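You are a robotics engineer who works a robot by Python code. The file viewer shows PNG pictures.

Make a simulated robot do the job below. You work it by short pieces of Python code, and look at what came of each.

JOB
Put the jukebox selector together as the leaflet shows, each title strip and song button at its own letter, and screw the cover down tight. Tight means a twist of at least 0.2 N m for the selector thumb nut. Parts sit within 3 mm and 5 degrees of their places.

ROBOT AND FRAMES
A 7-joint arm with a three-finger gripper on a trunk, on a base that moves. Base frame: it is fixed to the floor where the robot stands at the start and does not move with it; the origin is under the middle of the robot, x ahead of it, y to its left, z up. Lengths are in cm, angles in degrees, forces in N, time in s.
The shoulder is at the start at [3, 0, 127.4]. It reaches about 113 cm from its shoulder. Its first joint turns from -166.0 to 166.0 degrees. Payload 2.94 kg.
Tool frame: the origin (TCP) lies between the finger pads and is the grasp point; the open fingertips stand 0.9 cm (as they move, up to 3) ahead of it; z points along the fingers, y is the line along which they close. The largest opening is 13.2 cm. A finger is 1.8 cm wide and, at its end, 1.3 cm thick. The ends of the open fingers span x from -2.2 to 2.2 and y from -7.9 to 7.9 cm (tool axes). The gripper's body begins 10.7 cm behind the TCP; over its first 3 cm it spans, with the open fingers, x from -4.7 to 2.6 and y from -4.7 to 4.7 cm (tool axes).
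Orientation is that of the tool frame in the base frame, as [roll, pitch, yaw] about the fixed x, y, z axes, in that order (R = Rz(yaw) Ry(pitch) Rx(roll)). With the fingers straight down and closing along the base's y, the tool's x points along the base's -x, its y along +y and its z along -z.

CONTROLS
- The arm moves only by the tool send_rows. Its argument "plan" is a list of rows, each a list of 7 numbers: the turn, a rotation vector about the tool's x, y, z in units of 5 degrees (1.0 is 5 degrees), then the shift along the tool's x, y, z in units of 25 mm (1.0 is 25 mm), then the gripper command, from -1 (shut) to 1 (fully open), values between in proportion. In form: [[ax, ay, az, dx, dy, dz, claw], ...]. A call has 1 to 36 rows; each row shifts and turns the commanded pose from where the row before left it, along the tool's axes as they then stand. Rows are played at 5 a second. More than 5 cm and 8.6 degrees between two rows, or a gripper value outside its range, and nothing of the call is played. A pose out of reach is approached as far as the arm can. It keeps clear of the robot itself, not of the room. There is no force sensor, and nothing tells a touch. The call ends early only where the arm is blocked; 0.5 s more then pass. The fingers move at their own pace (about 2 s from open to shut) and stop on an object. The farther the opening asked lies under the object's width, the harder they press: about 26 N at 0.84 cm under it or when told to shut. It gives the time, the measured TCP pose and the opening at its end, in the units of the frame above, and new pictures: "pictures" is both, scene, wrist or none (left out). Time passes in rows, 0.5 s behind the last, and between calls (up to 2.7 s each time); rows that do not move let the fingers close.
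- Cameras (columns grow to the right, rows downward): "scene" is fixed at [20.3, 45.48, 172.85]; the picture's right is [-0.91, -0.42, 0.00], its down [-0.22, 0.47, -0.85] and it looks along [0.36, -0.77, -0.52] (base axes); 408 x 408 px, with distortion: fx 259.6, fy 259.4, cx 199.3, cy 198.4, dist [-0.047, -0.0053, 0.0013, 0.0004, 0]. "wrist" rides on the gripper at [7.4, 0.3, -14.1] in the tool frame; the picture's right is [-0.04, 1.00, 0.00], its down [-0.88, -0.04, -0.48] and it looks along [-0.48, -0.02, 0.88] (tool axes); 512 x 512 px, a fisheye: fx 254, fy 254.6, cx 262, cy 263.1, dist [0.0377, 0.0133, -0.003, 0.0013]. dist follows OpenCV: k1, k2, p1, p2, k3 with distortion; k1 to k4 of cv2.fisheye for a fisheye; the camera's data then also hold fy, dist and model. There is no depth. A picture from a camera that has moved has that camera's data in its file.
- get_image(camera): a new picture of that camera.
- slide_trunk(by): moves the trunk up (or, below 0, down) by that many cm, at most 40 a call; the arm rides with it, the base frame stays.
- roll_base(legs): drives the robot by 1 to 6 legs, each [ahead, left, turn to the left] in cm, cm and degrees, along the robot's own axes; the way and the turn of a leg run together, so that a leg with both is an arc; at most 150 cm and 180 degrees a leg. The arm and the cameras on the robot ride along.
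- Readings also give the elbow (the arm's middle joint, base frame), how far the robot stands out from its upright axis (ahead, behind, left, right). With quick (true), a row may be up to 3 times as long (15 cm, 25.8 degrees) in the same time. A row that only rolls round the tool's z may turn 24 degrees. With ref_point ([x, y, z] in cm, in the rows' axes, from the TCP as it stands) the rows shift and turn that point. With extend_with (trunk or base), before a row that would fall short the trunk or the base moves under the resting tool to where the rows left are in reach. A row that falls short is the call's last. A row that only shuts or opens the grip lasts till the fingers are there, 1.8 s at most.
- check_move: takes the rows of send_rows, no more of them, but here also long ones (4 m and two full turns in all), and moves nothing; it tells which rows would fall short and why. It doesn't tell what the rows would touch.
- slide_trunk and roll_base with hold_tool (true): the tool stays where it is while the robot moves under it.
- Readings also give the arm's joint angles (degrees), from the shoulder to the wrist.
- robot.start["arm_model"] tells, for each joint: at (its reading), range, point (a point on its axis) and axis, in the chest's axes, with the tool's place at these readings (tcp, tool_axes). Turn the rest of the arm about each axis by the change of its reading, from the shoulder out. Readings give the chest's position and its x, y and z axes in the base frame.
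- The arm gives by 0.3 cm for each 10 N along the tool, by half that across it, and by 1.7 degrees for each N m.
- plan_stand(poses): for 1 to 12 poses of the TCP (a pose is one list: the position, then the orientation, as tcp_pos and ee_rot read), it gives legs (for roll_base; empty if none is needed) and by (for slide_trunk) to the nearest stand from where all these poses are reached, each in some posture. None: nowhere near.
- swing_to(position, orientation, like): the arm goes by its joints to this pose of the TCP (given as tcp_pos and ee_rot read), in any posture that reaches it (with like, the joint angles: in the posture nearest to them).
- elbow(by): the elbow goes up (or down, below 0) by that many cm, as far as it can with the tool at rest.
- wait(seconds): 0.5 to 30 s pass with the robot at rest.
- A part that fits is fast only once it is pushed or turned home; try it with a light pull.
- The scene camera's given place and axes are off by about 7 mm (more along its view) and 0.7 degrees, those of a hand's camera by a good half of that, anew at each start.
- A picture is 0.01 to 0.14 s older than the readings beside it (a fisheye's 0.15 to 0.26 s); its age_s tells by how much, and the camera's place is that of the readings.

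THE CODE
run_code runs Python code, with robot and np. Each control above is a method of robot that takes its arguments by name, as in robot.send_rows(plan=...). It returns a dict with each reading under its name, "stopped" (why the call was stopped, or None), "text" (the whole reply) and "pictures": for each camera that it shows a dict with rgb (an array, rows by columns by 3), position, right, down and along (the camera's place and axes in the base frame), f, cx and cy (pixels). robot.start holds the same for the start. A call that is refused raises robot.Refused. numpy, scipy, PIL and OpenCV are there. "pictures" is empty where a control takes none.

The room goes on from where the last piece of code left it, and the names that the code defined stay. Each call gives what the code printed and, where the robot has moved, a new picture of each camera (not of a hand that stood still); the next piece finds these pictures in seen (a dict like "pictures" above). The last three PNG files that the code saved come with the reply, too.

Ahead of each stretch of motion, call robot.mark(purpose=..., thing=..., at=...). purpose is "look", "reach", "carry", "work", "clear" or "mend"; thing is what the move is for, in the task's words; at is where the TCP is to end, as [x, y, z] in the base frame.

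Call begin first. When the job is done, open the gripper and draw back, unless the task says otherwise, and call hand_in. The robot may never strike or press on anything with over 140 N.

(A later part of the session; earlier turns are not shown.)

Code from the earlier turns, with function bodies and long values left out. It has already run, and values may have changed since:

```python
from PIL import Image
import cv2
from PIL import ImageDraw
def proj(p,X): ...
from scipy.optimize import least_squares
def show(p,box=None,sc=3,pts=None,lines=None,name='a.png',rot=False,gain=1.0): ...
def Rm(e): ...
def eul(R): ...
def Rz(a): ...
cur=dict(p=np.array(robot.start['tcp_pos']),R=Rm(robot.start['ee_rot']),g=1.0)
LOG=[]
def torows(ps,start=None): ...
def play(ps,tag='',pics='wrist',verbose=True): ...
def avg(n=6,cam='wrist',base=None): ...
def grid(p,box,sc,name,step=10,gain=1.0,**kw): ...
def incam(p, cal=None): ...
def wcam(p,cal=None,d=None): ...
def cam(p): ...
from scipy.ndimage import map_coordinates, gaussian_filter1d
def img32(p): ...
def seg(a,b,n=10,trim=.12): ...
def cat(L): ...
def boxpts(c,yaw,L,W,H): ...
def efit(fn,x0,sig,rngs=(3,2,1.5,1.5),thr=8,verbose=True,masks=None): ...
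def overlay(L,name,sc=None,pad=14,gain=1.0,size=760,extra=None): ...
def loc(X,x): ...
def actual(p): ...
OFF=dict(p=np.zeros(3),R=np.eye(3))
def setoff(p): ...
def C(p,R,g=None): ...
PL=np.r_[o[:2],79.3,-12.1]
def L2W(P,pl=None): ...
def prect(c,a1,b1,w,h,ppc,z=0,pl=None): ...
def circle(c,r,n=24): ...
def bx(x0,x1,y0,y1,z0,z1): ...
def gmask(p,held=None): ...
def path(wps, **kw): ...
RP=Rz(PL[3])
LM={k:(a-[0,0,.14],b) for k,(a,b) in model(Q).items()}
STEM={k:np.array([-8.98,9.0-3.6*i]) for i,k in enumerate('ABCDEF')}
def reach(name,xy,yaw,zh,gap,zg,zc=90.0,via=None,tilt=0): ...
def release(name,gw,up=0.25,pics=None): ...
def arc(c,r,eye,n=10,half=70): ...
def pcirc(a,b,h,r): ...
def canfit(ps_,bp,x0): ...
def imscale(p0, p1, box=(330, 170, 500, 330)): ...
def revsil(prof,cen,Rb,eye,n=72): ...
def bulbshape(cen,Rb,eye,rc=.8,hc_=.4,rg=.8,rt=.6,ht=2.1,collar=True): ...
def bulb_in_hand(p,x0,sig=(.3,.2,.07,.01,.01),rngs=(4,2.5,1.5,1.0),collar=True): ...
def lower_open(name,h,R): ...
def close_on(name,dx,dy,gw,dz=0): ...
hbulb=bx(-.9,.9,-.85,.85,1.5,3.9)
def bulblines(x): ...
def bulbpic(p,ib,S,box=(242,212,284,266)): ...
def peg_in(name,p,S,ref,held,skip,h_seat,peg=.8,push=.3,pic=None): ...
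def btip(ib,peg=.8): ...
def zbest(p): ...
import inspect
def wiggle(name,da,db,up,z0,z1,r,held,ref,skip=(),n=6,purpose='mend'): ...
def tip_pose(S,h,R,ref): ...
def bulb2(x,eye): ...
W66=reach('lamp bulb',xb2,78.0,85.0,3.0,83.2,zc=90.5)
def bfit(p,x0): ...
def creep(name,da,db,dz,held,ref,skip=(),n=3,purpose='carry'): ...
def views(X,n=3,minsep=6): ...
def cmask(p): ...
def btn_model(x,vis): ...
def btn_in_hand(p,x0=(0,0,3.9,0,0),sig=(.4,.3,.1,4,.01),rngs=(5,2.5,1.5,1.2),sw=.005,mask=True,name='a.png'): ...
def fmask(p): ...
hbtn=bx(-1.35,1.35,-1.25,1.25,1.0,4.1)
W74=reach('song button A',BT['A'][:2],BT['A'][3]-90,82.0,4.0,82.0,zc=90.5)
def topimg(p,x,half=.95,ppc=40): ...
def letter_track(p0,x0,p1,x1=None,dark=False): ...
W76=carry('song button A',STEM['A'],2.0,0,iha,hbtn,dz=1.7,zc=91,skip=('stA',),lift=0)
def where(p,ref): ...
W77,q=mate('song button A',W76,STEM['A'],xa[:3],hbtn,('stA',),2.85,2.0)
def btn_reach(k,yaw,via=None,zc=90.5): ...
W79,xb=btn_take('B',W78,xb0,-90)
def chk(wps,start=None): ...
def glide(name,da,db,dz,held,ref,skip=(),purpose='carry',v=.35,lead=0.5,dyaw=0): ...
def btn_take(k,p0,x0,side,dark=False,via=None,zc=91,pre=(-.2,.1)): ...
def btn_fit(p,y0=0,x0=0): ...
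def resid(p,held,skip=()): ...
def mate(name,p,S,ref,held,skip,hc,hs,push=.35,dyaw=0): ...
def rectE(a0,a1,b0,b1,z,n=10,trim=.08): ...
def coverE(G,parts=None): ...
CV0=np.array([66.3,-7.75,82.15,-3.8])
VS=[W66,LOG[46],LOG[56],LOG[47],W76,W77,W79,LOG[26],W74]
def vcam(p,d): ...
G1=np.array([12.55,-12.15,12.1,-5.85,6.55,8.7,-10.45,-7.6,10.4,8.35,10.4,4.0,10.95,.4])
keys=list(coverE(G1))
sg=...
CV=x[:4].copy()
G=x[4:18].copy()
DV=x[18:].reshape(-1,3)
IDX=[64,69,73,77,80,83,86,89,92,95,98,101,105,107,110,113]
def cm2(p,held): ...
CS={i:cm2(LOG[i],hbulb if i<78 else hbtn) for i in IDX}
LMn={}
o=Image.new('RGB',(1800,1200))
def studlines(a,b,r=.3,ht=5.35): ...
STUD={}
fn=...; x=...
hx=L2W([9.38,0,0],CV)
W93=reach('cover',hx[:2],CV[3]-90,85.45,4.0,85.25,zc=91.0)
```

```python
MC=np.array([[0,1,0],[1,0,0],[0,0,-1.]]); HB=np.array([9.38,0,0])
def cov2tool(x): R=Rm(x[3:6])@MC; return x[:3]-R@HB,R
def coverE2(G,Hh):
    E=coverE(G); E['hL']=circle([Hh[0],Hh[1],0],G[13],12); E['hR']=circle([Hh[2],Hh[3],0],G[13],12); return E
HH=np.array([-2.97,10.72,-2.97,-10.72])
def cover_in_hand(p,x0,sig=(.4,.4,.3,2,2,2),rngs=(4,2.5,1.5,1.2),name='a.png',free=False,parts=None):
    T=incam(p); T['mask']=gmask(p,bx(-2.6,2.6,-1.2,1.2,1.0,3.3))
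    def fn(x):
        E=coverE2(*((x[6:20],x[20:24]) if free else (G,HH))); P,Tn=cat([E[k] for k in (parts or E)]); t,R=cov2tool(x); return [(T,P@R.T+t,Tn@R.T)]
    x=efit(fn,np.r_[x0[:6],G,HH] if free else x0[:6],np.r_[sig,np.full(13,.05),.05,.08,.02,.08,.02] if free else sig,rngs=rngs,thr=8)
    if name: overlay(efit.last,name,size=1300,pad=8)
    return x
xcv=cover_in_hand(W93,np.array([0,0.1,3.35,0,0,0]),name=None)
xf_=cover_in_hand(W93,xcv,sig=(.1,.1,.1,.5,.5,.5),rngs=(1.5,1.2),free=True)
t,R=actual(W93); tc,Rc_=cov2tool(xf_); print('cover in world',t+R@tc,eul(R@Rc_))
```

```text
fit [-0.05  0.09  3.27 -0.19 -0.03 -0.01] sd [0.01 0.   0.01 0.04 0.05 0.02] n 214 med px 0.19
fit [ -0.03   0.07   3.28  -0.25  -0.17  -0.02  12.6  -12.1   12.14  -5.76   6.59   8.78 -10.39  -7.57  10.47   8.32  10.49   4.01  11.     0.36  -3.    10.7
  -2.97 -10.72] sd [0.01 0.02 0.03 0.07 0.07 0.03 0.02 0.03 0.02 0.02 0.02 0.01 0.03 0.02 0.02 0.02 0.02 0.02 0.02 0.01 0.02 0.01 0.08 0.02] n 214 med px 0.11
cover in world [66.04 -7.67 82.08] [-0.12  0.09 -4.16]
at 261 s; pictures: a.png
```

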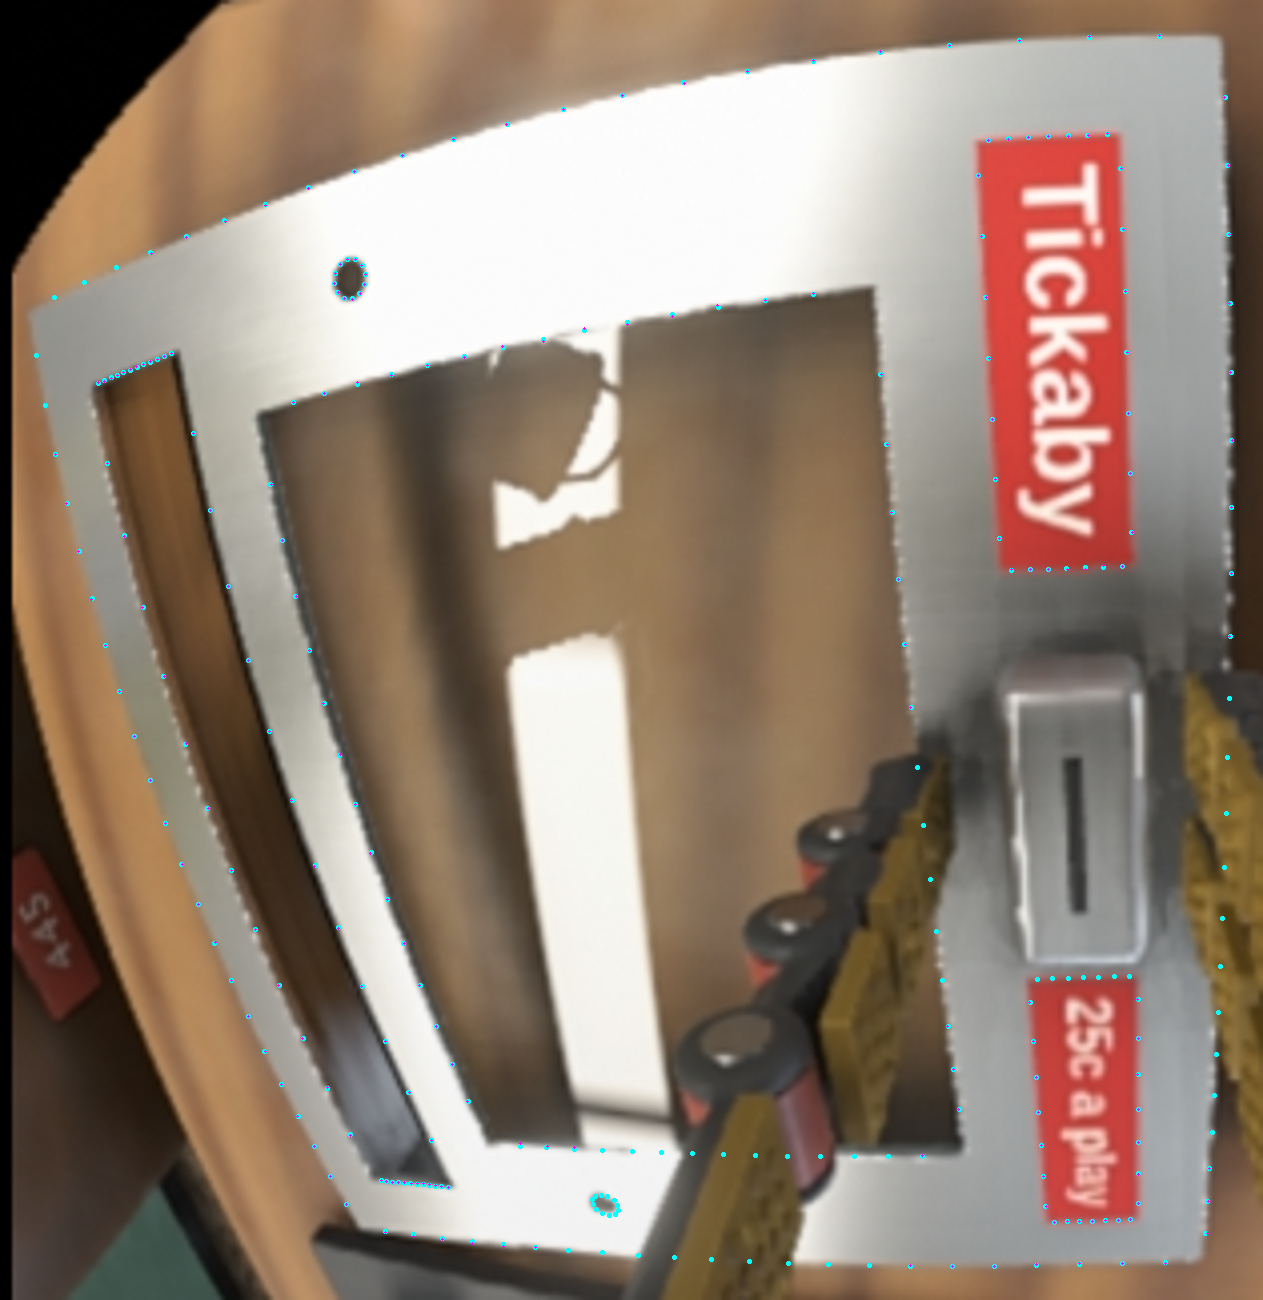

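```python
G=xf_[6:20].copy(); HH=np.array([-2.99,10.71,-2.99,-10.71])
robot.mark(purpose='reach',thing='cover',at=[float(v) for v in cur['mp']])
W94=close_on('cover',0,.05,1.0,dz=.13)
xcv=cover_in_hand(W94,np.r_[xf_[:2],3.15,xf_[3:6]],name=None)
robot.mark(purpose='carry',thing='cover',at=(cur['mp']+[0,0,3]).tolist())
p0=cur['p'].copy()
W95=play([(p0+[0,0,z],cur['R'],cur['g']) for z in (.3,.8,1.5,2.2,2.8,3.0)],'lift cover'); avg(5,base=W95)
grid(W95,(0,0,512,512),2,'b.png',step=20)
```

```text
grip cover rows 4 t 262.2 tcp [75.54 -8.31 85.37] err [-0.17  0.18  0.35] rot err [ 0.13  0.39 -0.24] gap 2.4 J [-2.9, 20.3, 36.5, 87.5, 0.1, 35.6, 96.7]
fit [ 0.09 -0.06  3.17 -0.33 -0.08 -0.03] sd [0.01 0.   0.01 0.04 0.04 0.02] n 219 med px 0.13
lift cover rows 6 t 263.9 tcp [75.51 -8.3  88.45] err [-0.2   0.19  0.43] rot err [-0.19  0.11 -0.24] gap 2.4 J [-3.1, 17.7, 35.3, 88.5, -0.1, 38.3, 97.0]
at 264 s; pictures: scene, wrist, b.png
```

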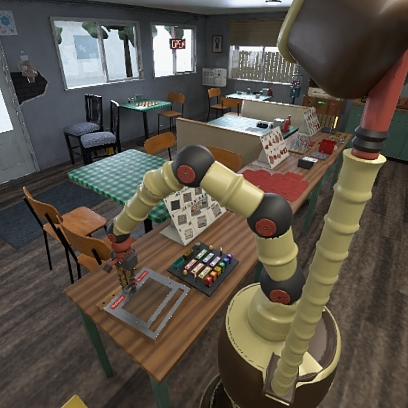

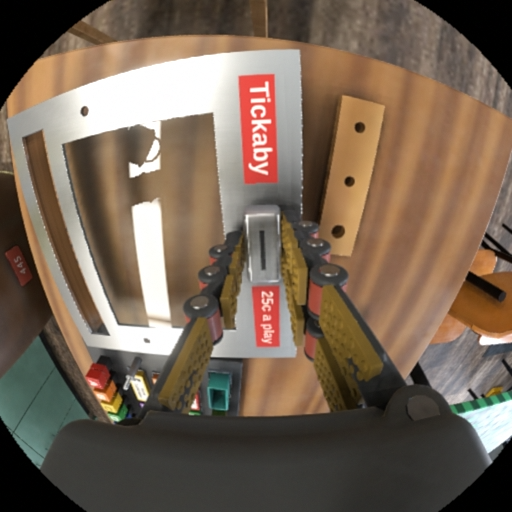

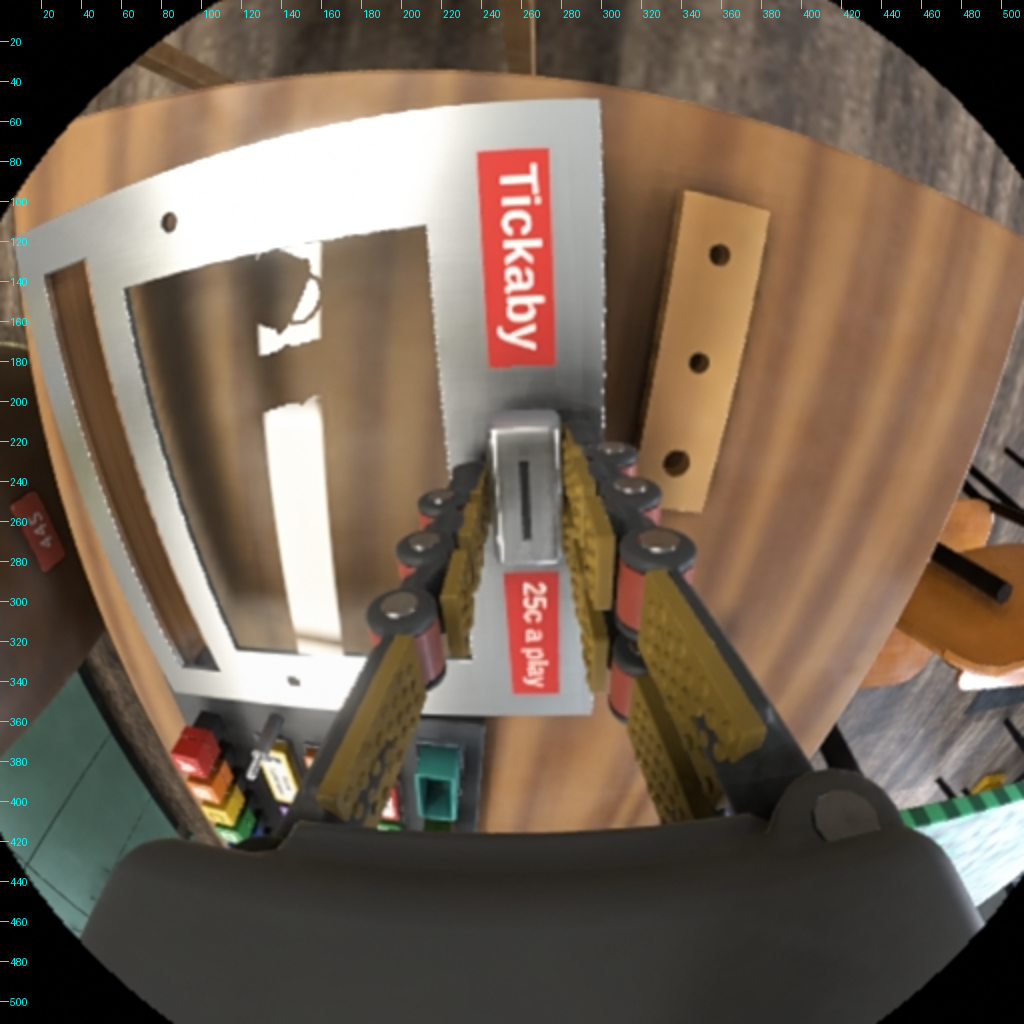

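```python
xcv=cover_in_hand(W95,np.r_[xcv[:3],-2,0,0],sig=(.3,.3,.3,3,2,1),name='a.png')
t,R=actual(W95); tc,Rc_=cov2tool(xcv); print('cover in world',t+R@tc,eul(R@Rc_))
```

```text
fit [ 0.09 -0.05  3.21 -1.53 -0.11 -0.02] sd [0.01 0.   0.01 0.04 0.04 0.02] n 221 med px 0.15
cover in world [66.22 -7.55 84.98] [-0.33 -1.44 -4.07]
at 264 s; pictures: a.png
```

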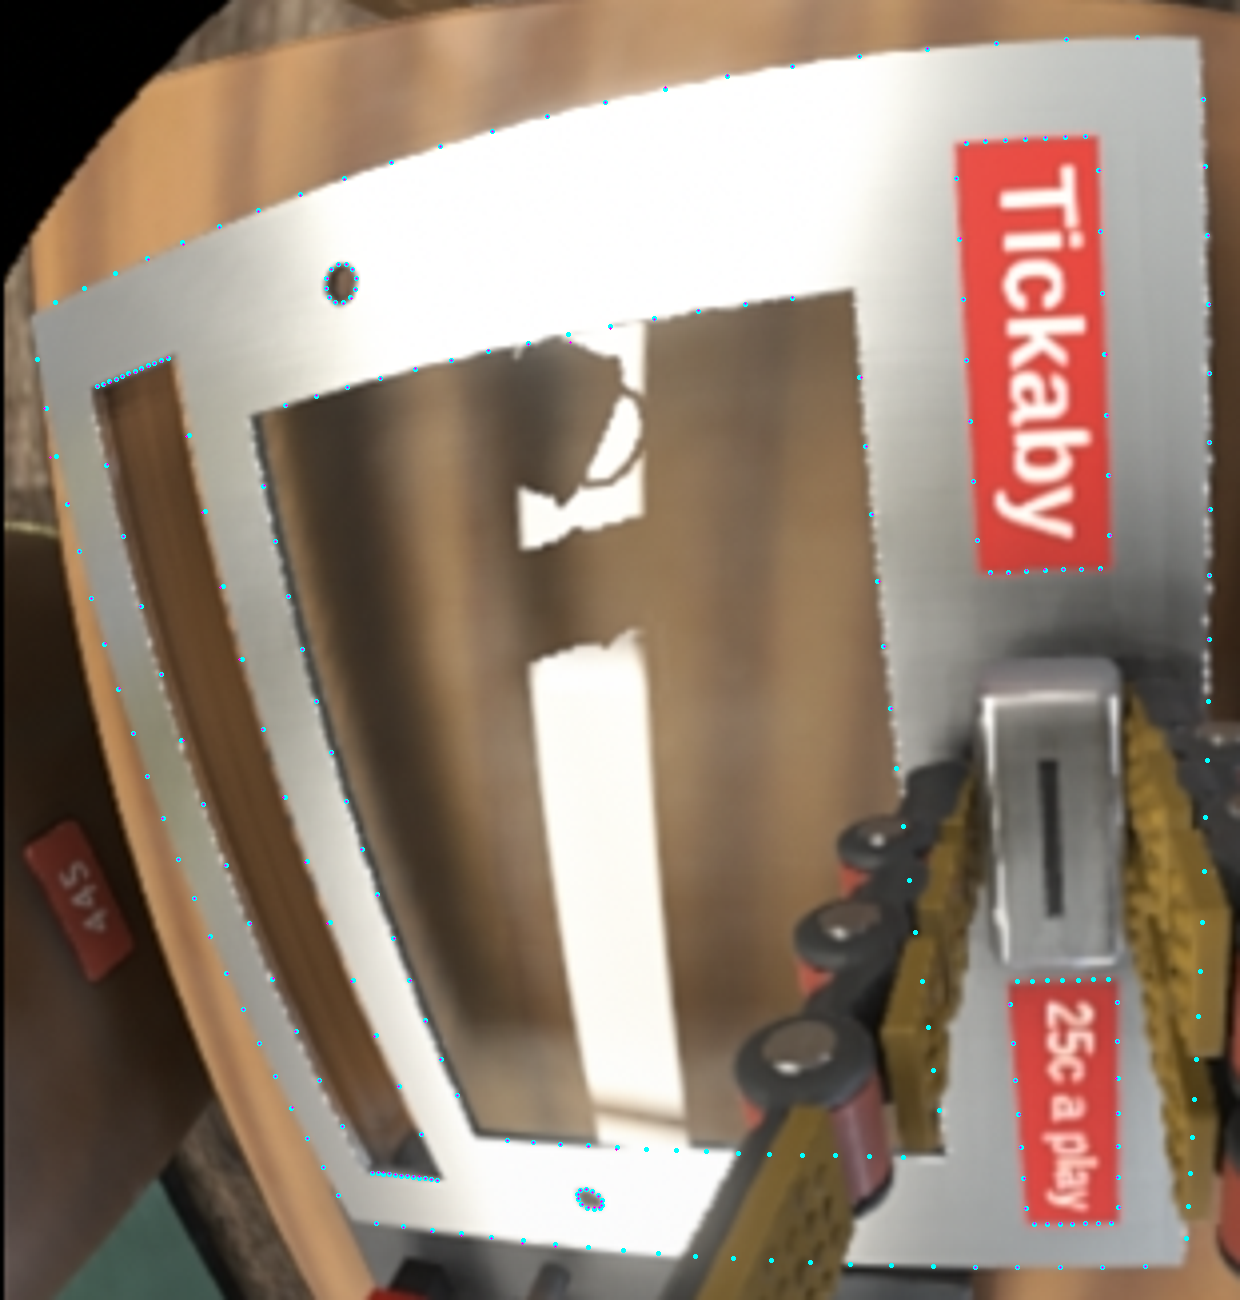

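```python
SL=np.array([-2.93,10.72]); SR=np.array([-2.98,-10.70])
def cover_pose(xcv,h,da=0,db=0):
    tc,Rc_=cov2tool(xcv); R=RP@Rz(-.13)@Rc_.T; return L2W([.035+da,.01+db,h])-R@tc,R
def cover_state(p,xcv):
    t,R=actual(p); tc,Rc_=cov2tool(xcv); Rw=R@Rc_; o=t+R@tc
    hl=loc(o+Rw@[HH[0],HH[1],-.4],PL); hr=loc(o+Rw@[HH[2],HH[3],-.4],PL)
    print('cover centre',loc(o,PL),'rot',eul(RP.T@Rw),'| hole-pin L',hl[:2]-SL,'h',hl[2].round(2),' R',hr[:2]-SR,'h',hr[2].round(2)); return loc(o,PL),hl,hr
setoff(W95); OFF['p']=np.array([.02,-.22,-.36])
tp,TR=cover_pose(xcv,9.9); print(tp)
robot.mark(purpose='carry',thing='cover',at=cover_pose(xcv,3.95)[0].tolist())
up=cur['p'].copy(); up[2]=94.5
ps=path([(up,None,None),C(tp+[0,0,2.2],TR),C(tp,TR)],vmax=3.0,blend=3,slow=(1.0,.6))
print(robot.check_move(plan=torows(ps))['text'],len(ps))
W96=play(ps,'over cover'); avg(6,base=W96)
xcv=cover_in_hand(W96,xcv,sig=(.2,.2,.2,2,2,1),name=None); cover_state(W96,xcv)
grid(W96,(0,0,512,512),2.5,'a.png',step=20)
```

```text
[ 65.14 -40.47  92.54]
every row is in reach 17
over cover rows 17 t 268.4 tcp [ 65.06 -40.31  92.55] err [-0.1   0.38  0.37] rot err [-0.21  0.18  0.22] gap 2.4 J [32.1, 13.1, 34.0, 91.5, -0.6, 42.7, 70.0]
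fit [ 0.09 -0.05  3.22 -1.8  -0.14  0.01] sd [0.01 0.   0.01 0.04 0.04 0.02] n 219 med px 0.12
cover centre [0.01 0.09 9.77] rot [0.05 0.   0.15] | hole-pin L [-0.08  0.07] h 9.38  R [0.03 0.07] h 9.36
at 268 s; pictures: scene, wrist, a.png
```

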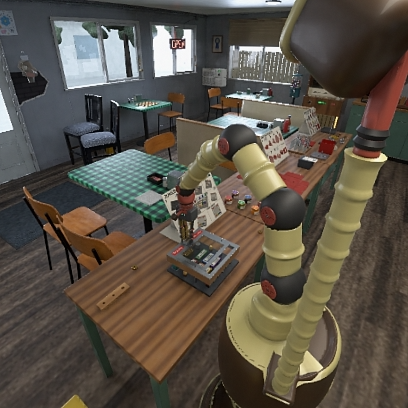

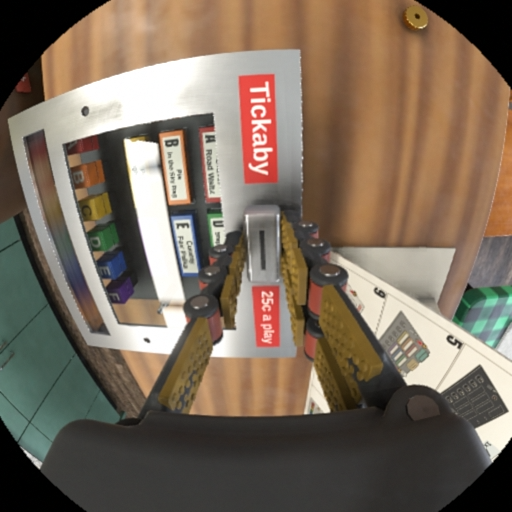

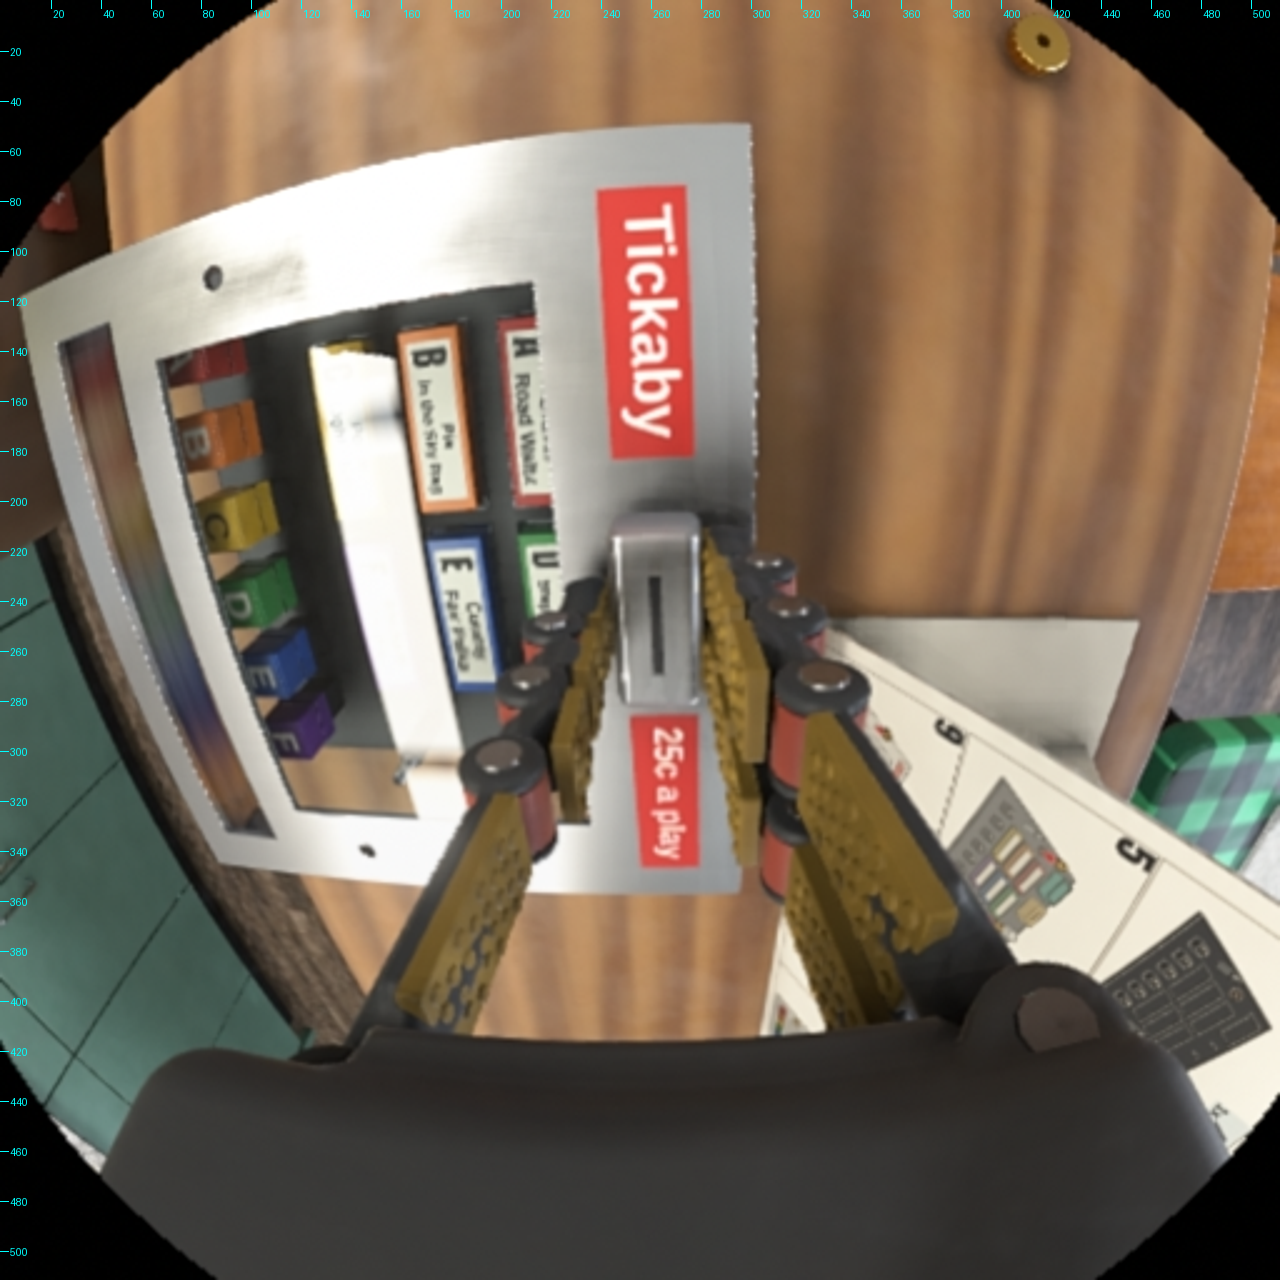

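```python
def winmask(p,xcv):
    T=incam(p); tc,Rc_=cov2tool(xcv); m=np.ones((512,512),np.uint8)
    P=np.concatenate([seg(a,b,30,0)[0] for a,b in zip(*(lambda c:(c,np.roll(c,-1,0)))(np.array([[G[4]-.1,G[5]-.15,0],[G[3]+.45,G[5]-.15,0],[G[3]+.45,-G[5]+.5,0],[G[4]-.1,-G[5]+.5,0]])))])
    cv2.fillPoly(m,[proj(T,P@Rc_.T+tc).round().astype(np.int32)],0)
    glare=cv2.morphologyEx((p['rgb'].min(2)>238).astype(np.uint8),cv2.MORPH_OPEN,np.ones((5,5),np.uint8))
    return (cv2.dilate(m,np.ones((3,3),np.uint8))>0)|(cv2.dilate(glare,np.ones((7,7),np.uint8))>0)|gmask(p)
def regc(p,xcv,name='a.png',sig=(.25,.25,.1,.1,.1,.3),rngs=(3,2,1.5,1.2)):
    P,Tn=cat([LM['s'+k] for k in 'ABCDEF']); P=L2W(P); Tn=Tn@RP.T; m=winmask(p,xcv)
    def fn(d):
        c=wcam(p,None,d); c['mask']=m; return [(c,P,Tn)]
    p['d']=efit(fn,np.zeros(6),sig,rngs=rngs,thr=6); setoff(p)
    if name:
        c=cam(p); box=(40,90,250,360); q=efit.last[0][2]
        lines=[(L2W(LM['s'+k][0]),'cyan') for k in 'ABDE']+[(pcirc(*S,5.25,.3),'red') for S in (SL,SR)]+[(L2W(np.array(boxpts([*STEM[k],4.7],0,2.3,2.3,0)[0])[[0,1,2,3,0]]),'yellow') for k in 'ABCDEF']
        im=show(c,box,5,name=None,gain=1.3,lines=lines); d=ImageDraw.Draw(im)
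        for x,y in (q-box[:2]+.5)*5: d.ellipse([x-2,y-2,x+2,y+2],fill='magenta')
        im.save(name)
    return cover_state(p,xcv)
regc(W96,xcv); print(OFF)
```

```text
fit [-0.03  0.2  -0.1   0.03 -0.01  0.32] sd [0.03 0.03 0.05 0.1  0.1  0.12] n 73 med px 0.34
cover centre [-0.06  0.23  9.67] rot [ 0.09 -0.    0.48] | hole-pin L [-0.21  0.19] h 9.28  R [0.02 0.2 ] h 9.25
{'p': array([ 0.03, -0.54, -0.14]), 'R': array([[ 1.  ,  0.01, -0.01],
       [-0.01,  1.  , -0.  ],
       [ 0.01,  0.  ,  1.  ]])}
at 268 s; pictures: a.png
```

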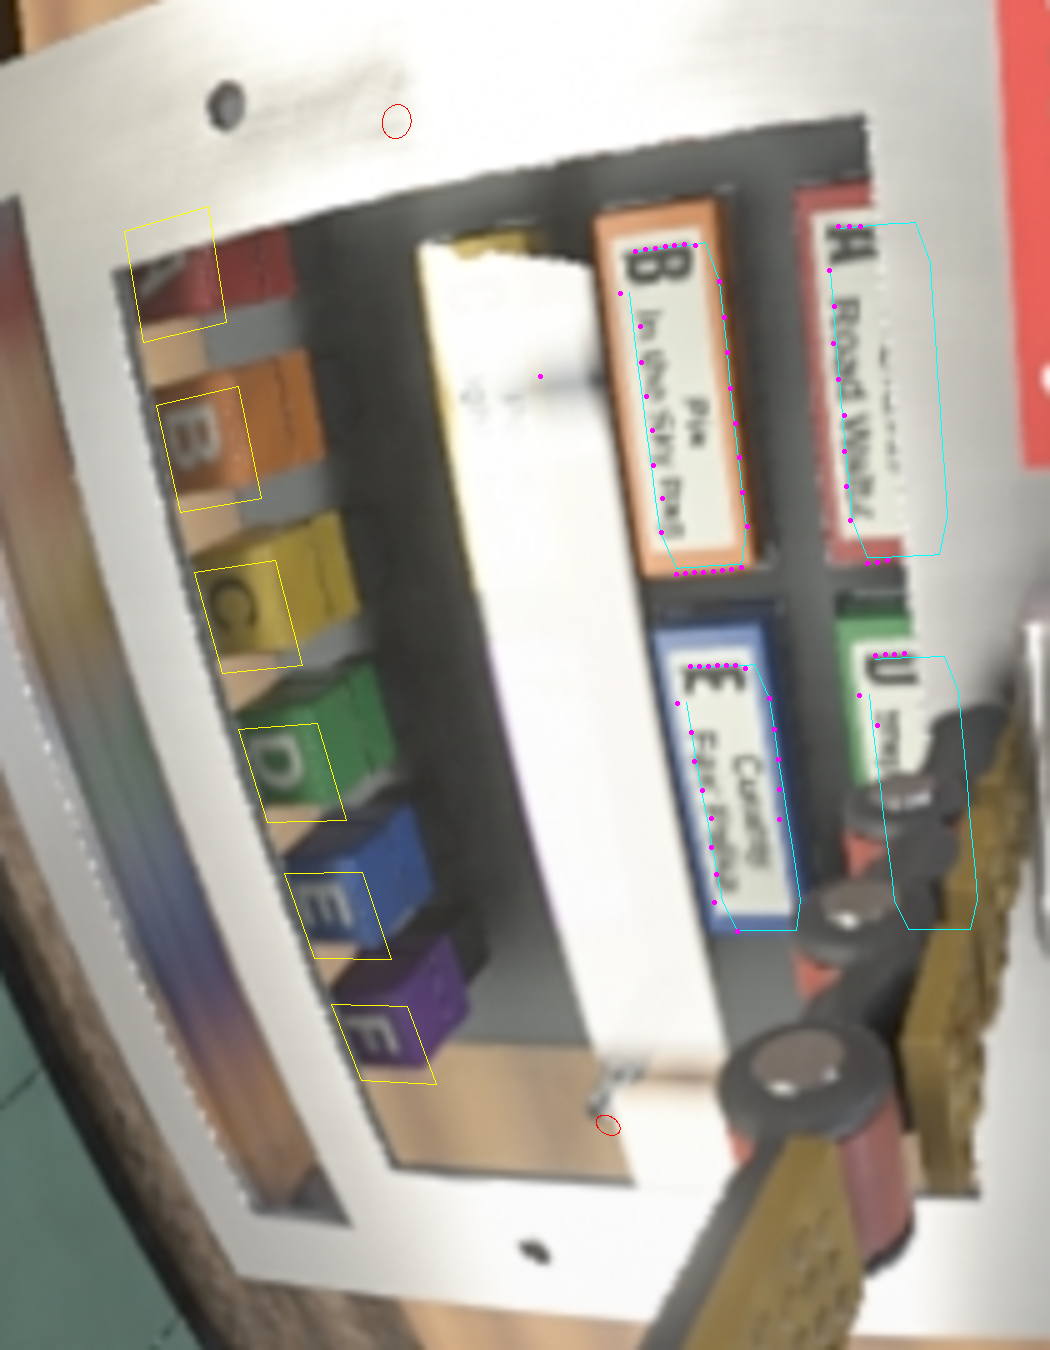

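```python
from scipy.ndimage import gaussian_filter
def samp(c,I,P):
    uv=proj(c,P); return map_coordinates(I,[uv[:,1],uv[:,0]],order=1,mode='nearest'),uv
def whiteness(p,s=0): 
    I=img32(p).min(2); return gaussian_filter(I,s) if s else I
cref=cam(LOG[110]); Iref=whiteness(LOG[110],.6)
PATCH={}
for k in 'ABCDEF':
    P0=LM['s'+k][0]; lo,hi=P0.min(0),P0.max(0)
    a,b=np.meshgrid(np.arange(lo[0]-.18,hi[0]+.19,.07),np.arange(lo[1]-.18,hi[1]+.19,.07)); P=L2W(np.c_[a.ravel(),b.ravel(),np.full(a.size,1.32)])
    PATCH[k]=(P,samp(cref,Iref,P)[0])
def regp(p,m,sig=(.3,.3,.1,.1,.1,.3),d0=None,refr=None,search=True,keys='ABCDEF'):
    I=whiteness(p); sig=np.array(sig)
    def PP(c,P):
        if not refr: return P
        v=P-c['position']; r=np.hypot(v[:,0],v[:,1]); tn=r/-v[:,2]; s=tn/np.sqrt(1+tn*tn)/1.5; sh=refr*(tn-s/np.sqrt(1-s*s))
        return P+np.c_[v[:,:2]/r[:,None]*sh[:,None],0*r]
    def sel(d):
        c=wcam(p,None,d); S_={}
        for k in keys:
            uv=proj(c,PATCH[k][0]).round().astype(int); ok=~m[np.clip(uv[:,1],0,511),np.clip(uv[:,0],0,511)]
            if ok.sum()>300: S_[k]=ok
        return S_
    def res(d,S_):
        c=wcam(p,None,d); out=[]
        for k,ok in S_.items():
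            v=samp(c,I,PP(c,PATCH[k][0][ok]))[0]; r=PATCH[k][1][ok]; out.append((v-v.mean())/v.std()-(r-r.mean())/r.std())
        return np.concatenate(out)
    d=np.zeros(6) if d0 is None else np.array(d0); S_=sel(d)
    if search:
        _,i,j=min((np.mean(res(d+[i,j,0,0,0,0],S_)**2),i,j) for i in np.arange(-.5,.51,.1) for j in np.arange(-.5,.51,.1)); d=d+[i,j,0,0,0,0]
    for _ in range(2):
        S_=sel(d); s=least_squares(lambda z:np.r_[res(z*sig,S_)/.35/5,z],d/sig,diff_step=None,x_scale=1,jac='3-point'); d=s.x*sig
    print('photo fit',d.round(2),'sd',(np.sqrt(np.diag(np.linalg.inv(s.jac.T@s.jac)))*sig).round(2),list(S_),'rms',res(d,S_).std().round(2)); return d
def showc(p,name='a.png'):
    c=cam(p); box=(40,90,250,360)
    lines=[(L2W(LM['s'+k][0]),'cyan') for k in 'ABDE']+[(pcirc(*S,5.25,.3),'red') for S in (SL,SR)]+[(L2W(np.array(boxpts([*STEM[k],4.7],0,2.3,2.3,0)[0])[[0,1,2,3,0]]),'yellow') for k in 'ABCDEF']
    show(c,box,5,name=name,gain=1.3,lines=lines)
m=winmask(W96,xcv)
for rf in (.3,None):
    W96['d']=regp(W96,m,refr=rf); cover_state(W96,xcv)
showc(W96)
# control: same method on a view without glass
print(LOG[92]['d'].round(2)); _=regp(LOG[92],gmask(LOG[92],hbtn))
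```

```text
photo fit [ 0.19 -0.23  0.12 -0.08 -0.05  0.05] sd [0.02 0.02 0.02 0.06 0.07 0.04] ['A', 'B', 'D', 'E'] rms 0.38
cover centre [ 0.25 -0.12  9.88] rot [-0.02 -0.06  0.21] | hole-pin L [ 0.15 -0.14] h 9.47  R [ 0.28 -0.14] h 9.48
photo fit [ 0.18 -0.23  0.02 -0.09 -0.1   0.07] sd [0.02 0.02 0.02 0.06 0.07 0.04] ['A', 'B', 'D', 'E'] rms 0.37
cover centre [ 0.24 -0.12  9.77] rot [-0.01 -0.11  0.22] | hole-pin L [ 0.14 -0.14] h 9.36  R [ 0.27 -0.14] h 9.36
[ 0.03 -0.11 -0.16  0.01 -0.05 -0.09]
photo fit [ 0.01 -0.13 -0.14  0.1  -0.06 -0.04] sd [0.01 0.01 0.02 0.05 0.06 0.04] ['A', 'B', 'C', 'D', 'E'] rms 0.14
at 268 s; pictures: a.png
```

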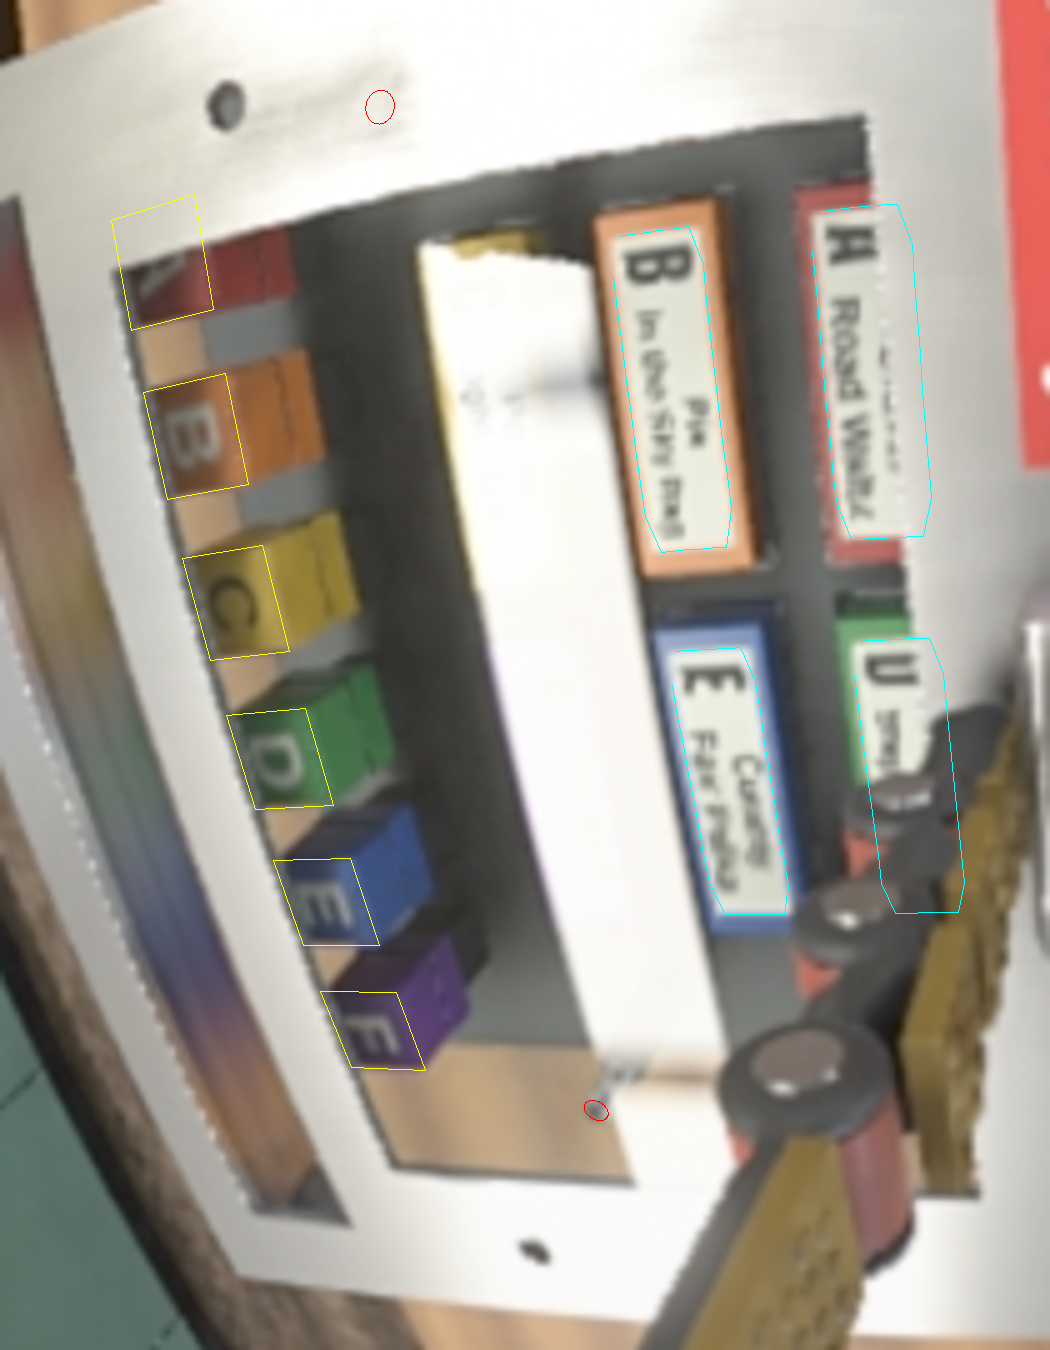

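```python
def cover_look(p,x0,name='a.png'):
    avg(6,base=p); x=cover_in_hand(p,x0,sig=(.2,.2,.2,3,3,1),name=None,rngs=(3,2,1.5,1.2)); p['d']=regp(p,winmask(p,x),refr=.15); setoff(p)
    st=cover_state(p,x)
    if name: showc(p,name)
    return x,st
W96['d']=regp(W96,m,refr=.15); setoff(W96)
tp,TR=cover_pose(xcv,6.1); robot.mark(purpose='carry',thing='cover',at=cover_pose(xcv,3.95)[0].tolist())
ps=path([C(tp+[0,0,2.2],TR),C(tp,TR)],vmax=1.0,blend=.5,slow=(.8,.4))
W97=play(ps,'low cover'); xcv,st=cover_look(W97,xcv)
```

```text
photo fit [ 0.18 -0.23  0.07 -0.1  -0.08  0.06] sd [0.02 0.02 0.02 0.07 0.07 0.04] ['A', 'B', 'D', 'E'] rms 0.37
low cover rows 6 t 269.9 tcp [ 64.9  -40.31  89.01] err [-0.08  0.27  0.57] rot err [-0.02  0.24  0.06] gap 2.4 J [32.3, 15.6, 35.7, 91.0, -0.4, 39.2, 70.2]
fit [ 0.09 -0.05  3.21 -1.81 -0.12 -0.  ] sd [0.01 0.   0.01 0.04 0.04 0.02] n 219 med px 0.12
photo fit [-0. -0.  0.  0.  0.  0.] sd [0.01 0.01 0.02 0.07 0.06 0.05] ['A', 'B', 'C', 'D', 'E', 'F'] rms 0.82
cover centre [-0.14  0.08  6.21] rot [ 0.19  0.04 -0.26] | hole-pin L [-0.15  0.08] h 5.85  R [-0.19  0.08] h 5.78
at 270 s; pictures: scene, wrist, a.png
```

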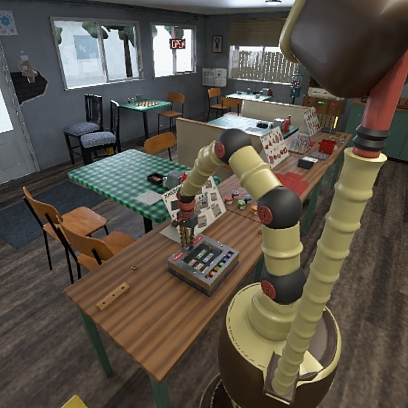

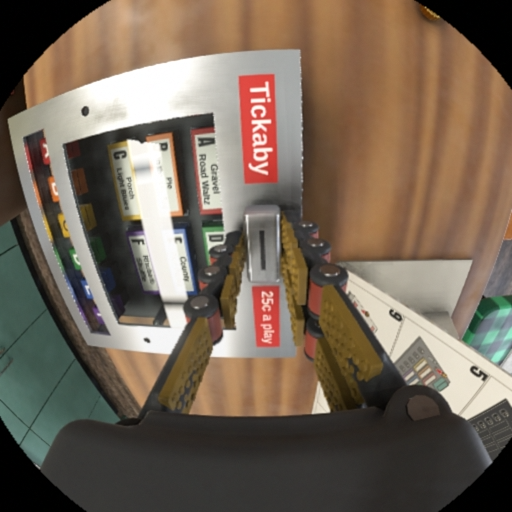

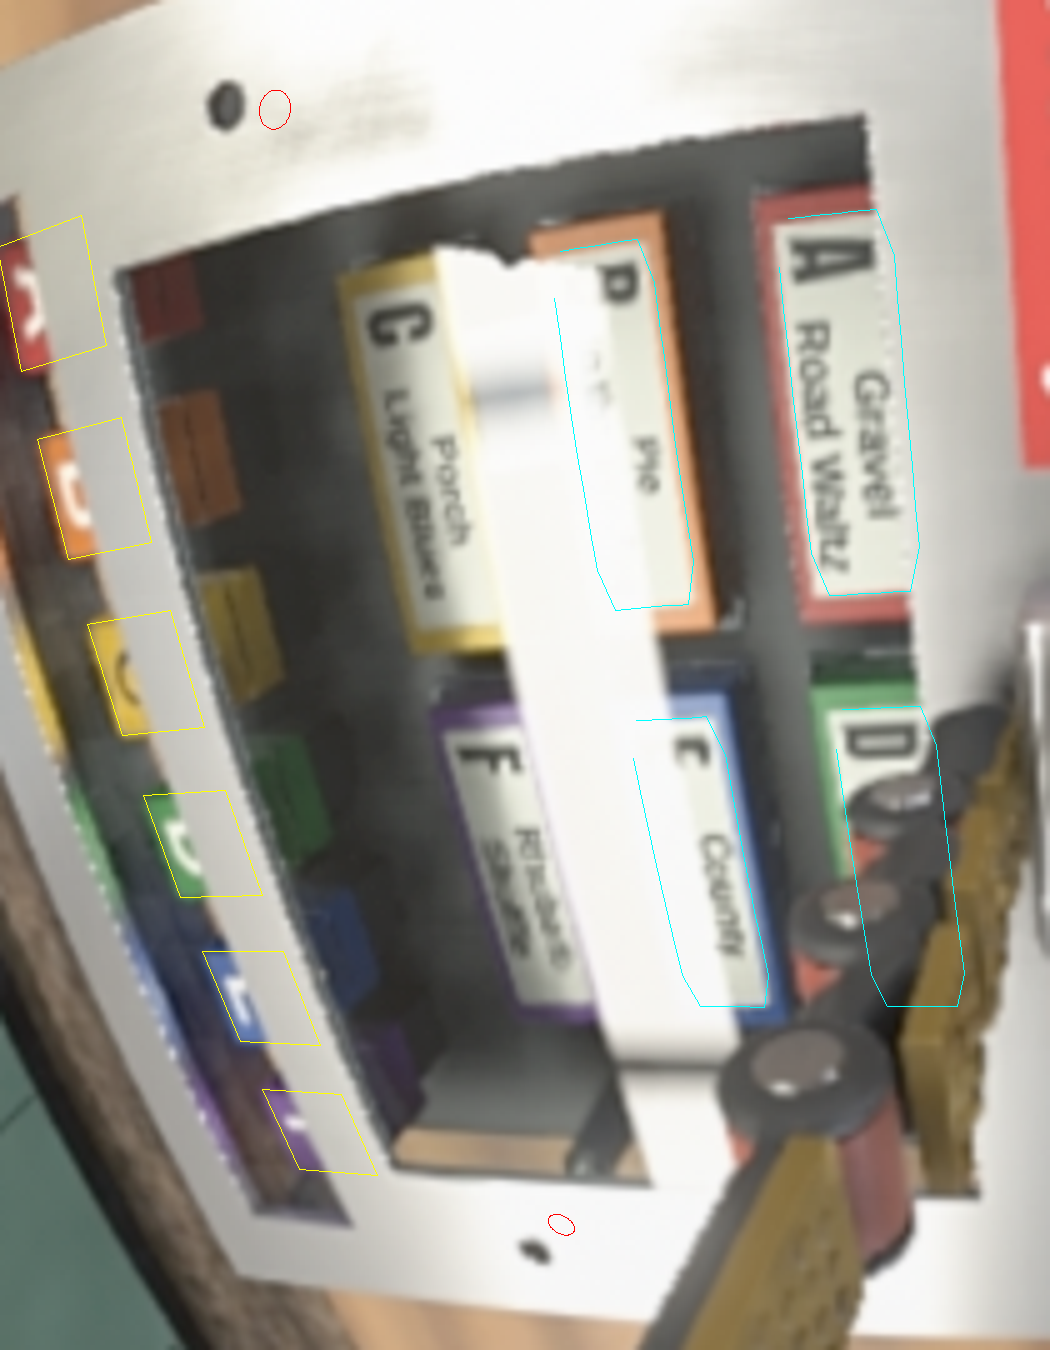

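```python
src=inspect.getsource(regp).replace("s=least_squares(lambda z:np.r_[res(z*sig,S_)/.35/5,z],d/sig,diff_step=None,x_scale=1,jac='3-point'); d=s.x*sig","s=least_squares(lambda z:np.r_[res((z-1)*sig,S_)/.35/5,z-1],d/sig+1,jac='3-point',diff_step=1e-2,loss='soft_l1',f_scale=.3); d=(s.x-1)*sig")
exec(src)
def winmask(p,xcv,thr=232):
    T=incam(p); tc,Rc_=cov2tool(xcv); m=np.ones((512,512),np.uint8)
    c_=np.array([[G[4]-.1,G[5]-.15,0],[G[3]+.45,G[5]-.15,0],[G[3]+.45,-G[5]+.5,0],[G[4]-.1,-G[5]+.5,0]])
    P=np.concatenate([seg(a,b,30,0)[0] for a,b in zip(c_,np.roll(c_,-1,0))])
    cv2.fillPoly(m,[proj(T,P@Rc_.T+tc).round().astype(np.int32)],0)
    glare=cv2.morphologyEx(((p['rgb'].min(2)>thr)&(m==0)).astype(np.uint8),cv2.MORPH_OPEN,np.ones((5,5),np.uint8))
    glare=cv2.morphologyEx(glare,cv2.MORPH_CLOSE,np.ones((31,3),np.uint8))
    return (cv2.dilate(m,np.ones((3,3),np.uint8))>0)|(cv2.dilate(glare,np.ones((7,7),np.uint8))>0)|gmask(p)
m=winmask(W97,xcv)
for ks in ('AD','CF','ABCDEF'):
    W97['d']=regp(W97,m,refr=.15,keys=ks); cover_state(W97,xcv)
setoff(W97); showc(W97)
im=W97['rgb'].copy(); im[m]=im[m]//3; Image.fromarray(im[90:360,40:250]).resize((630,810)).save('b.png')
```

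```text
photo fit [ 0.15  0.03  0.18 -0.01 -0.    0.04] sd [0.02 0.02 0.04 0.1  0.1  0.14] ['A', 'D'] rms 0.29
cover centre [-0.    0.13  6.39] rot [ 0.18  0.04 -0.22] | hole-pin L [-0.02  0.13] h 6.03  R [-0.05  0.13] h 5.96
photo fit [ 0.05  0.02  0.07  0.01  0.02 -0.02] sd [0.04 0.04 0.06 0.1  0.12 0.14] ['C', 'F'] rms 0.77
cover centre [-0.1   0.11  6.28] rot [ 0.19  0.06 -0.28] | hole-pin L [-0.11  0.12] h 5.92  R [-0.16  0.12] h 5.85
photo fit [ 0.12  0.01  0.18  0.03  0.02 -0.11] sd [0.02 0.02 0.04 0.13 0.11 0.06] ['A', 'B', 'C', 'D', 'E', 'F'] rms 0.6
cover centre [-0.02  0.13  6.4 ] rot [ 0.21  0.07 -0.37] | hole-pin L [-0.01  0.14] h 6.04  R [-0.1   0.15] h 5.96
at 270 s; pictures: a.png, b.png
```

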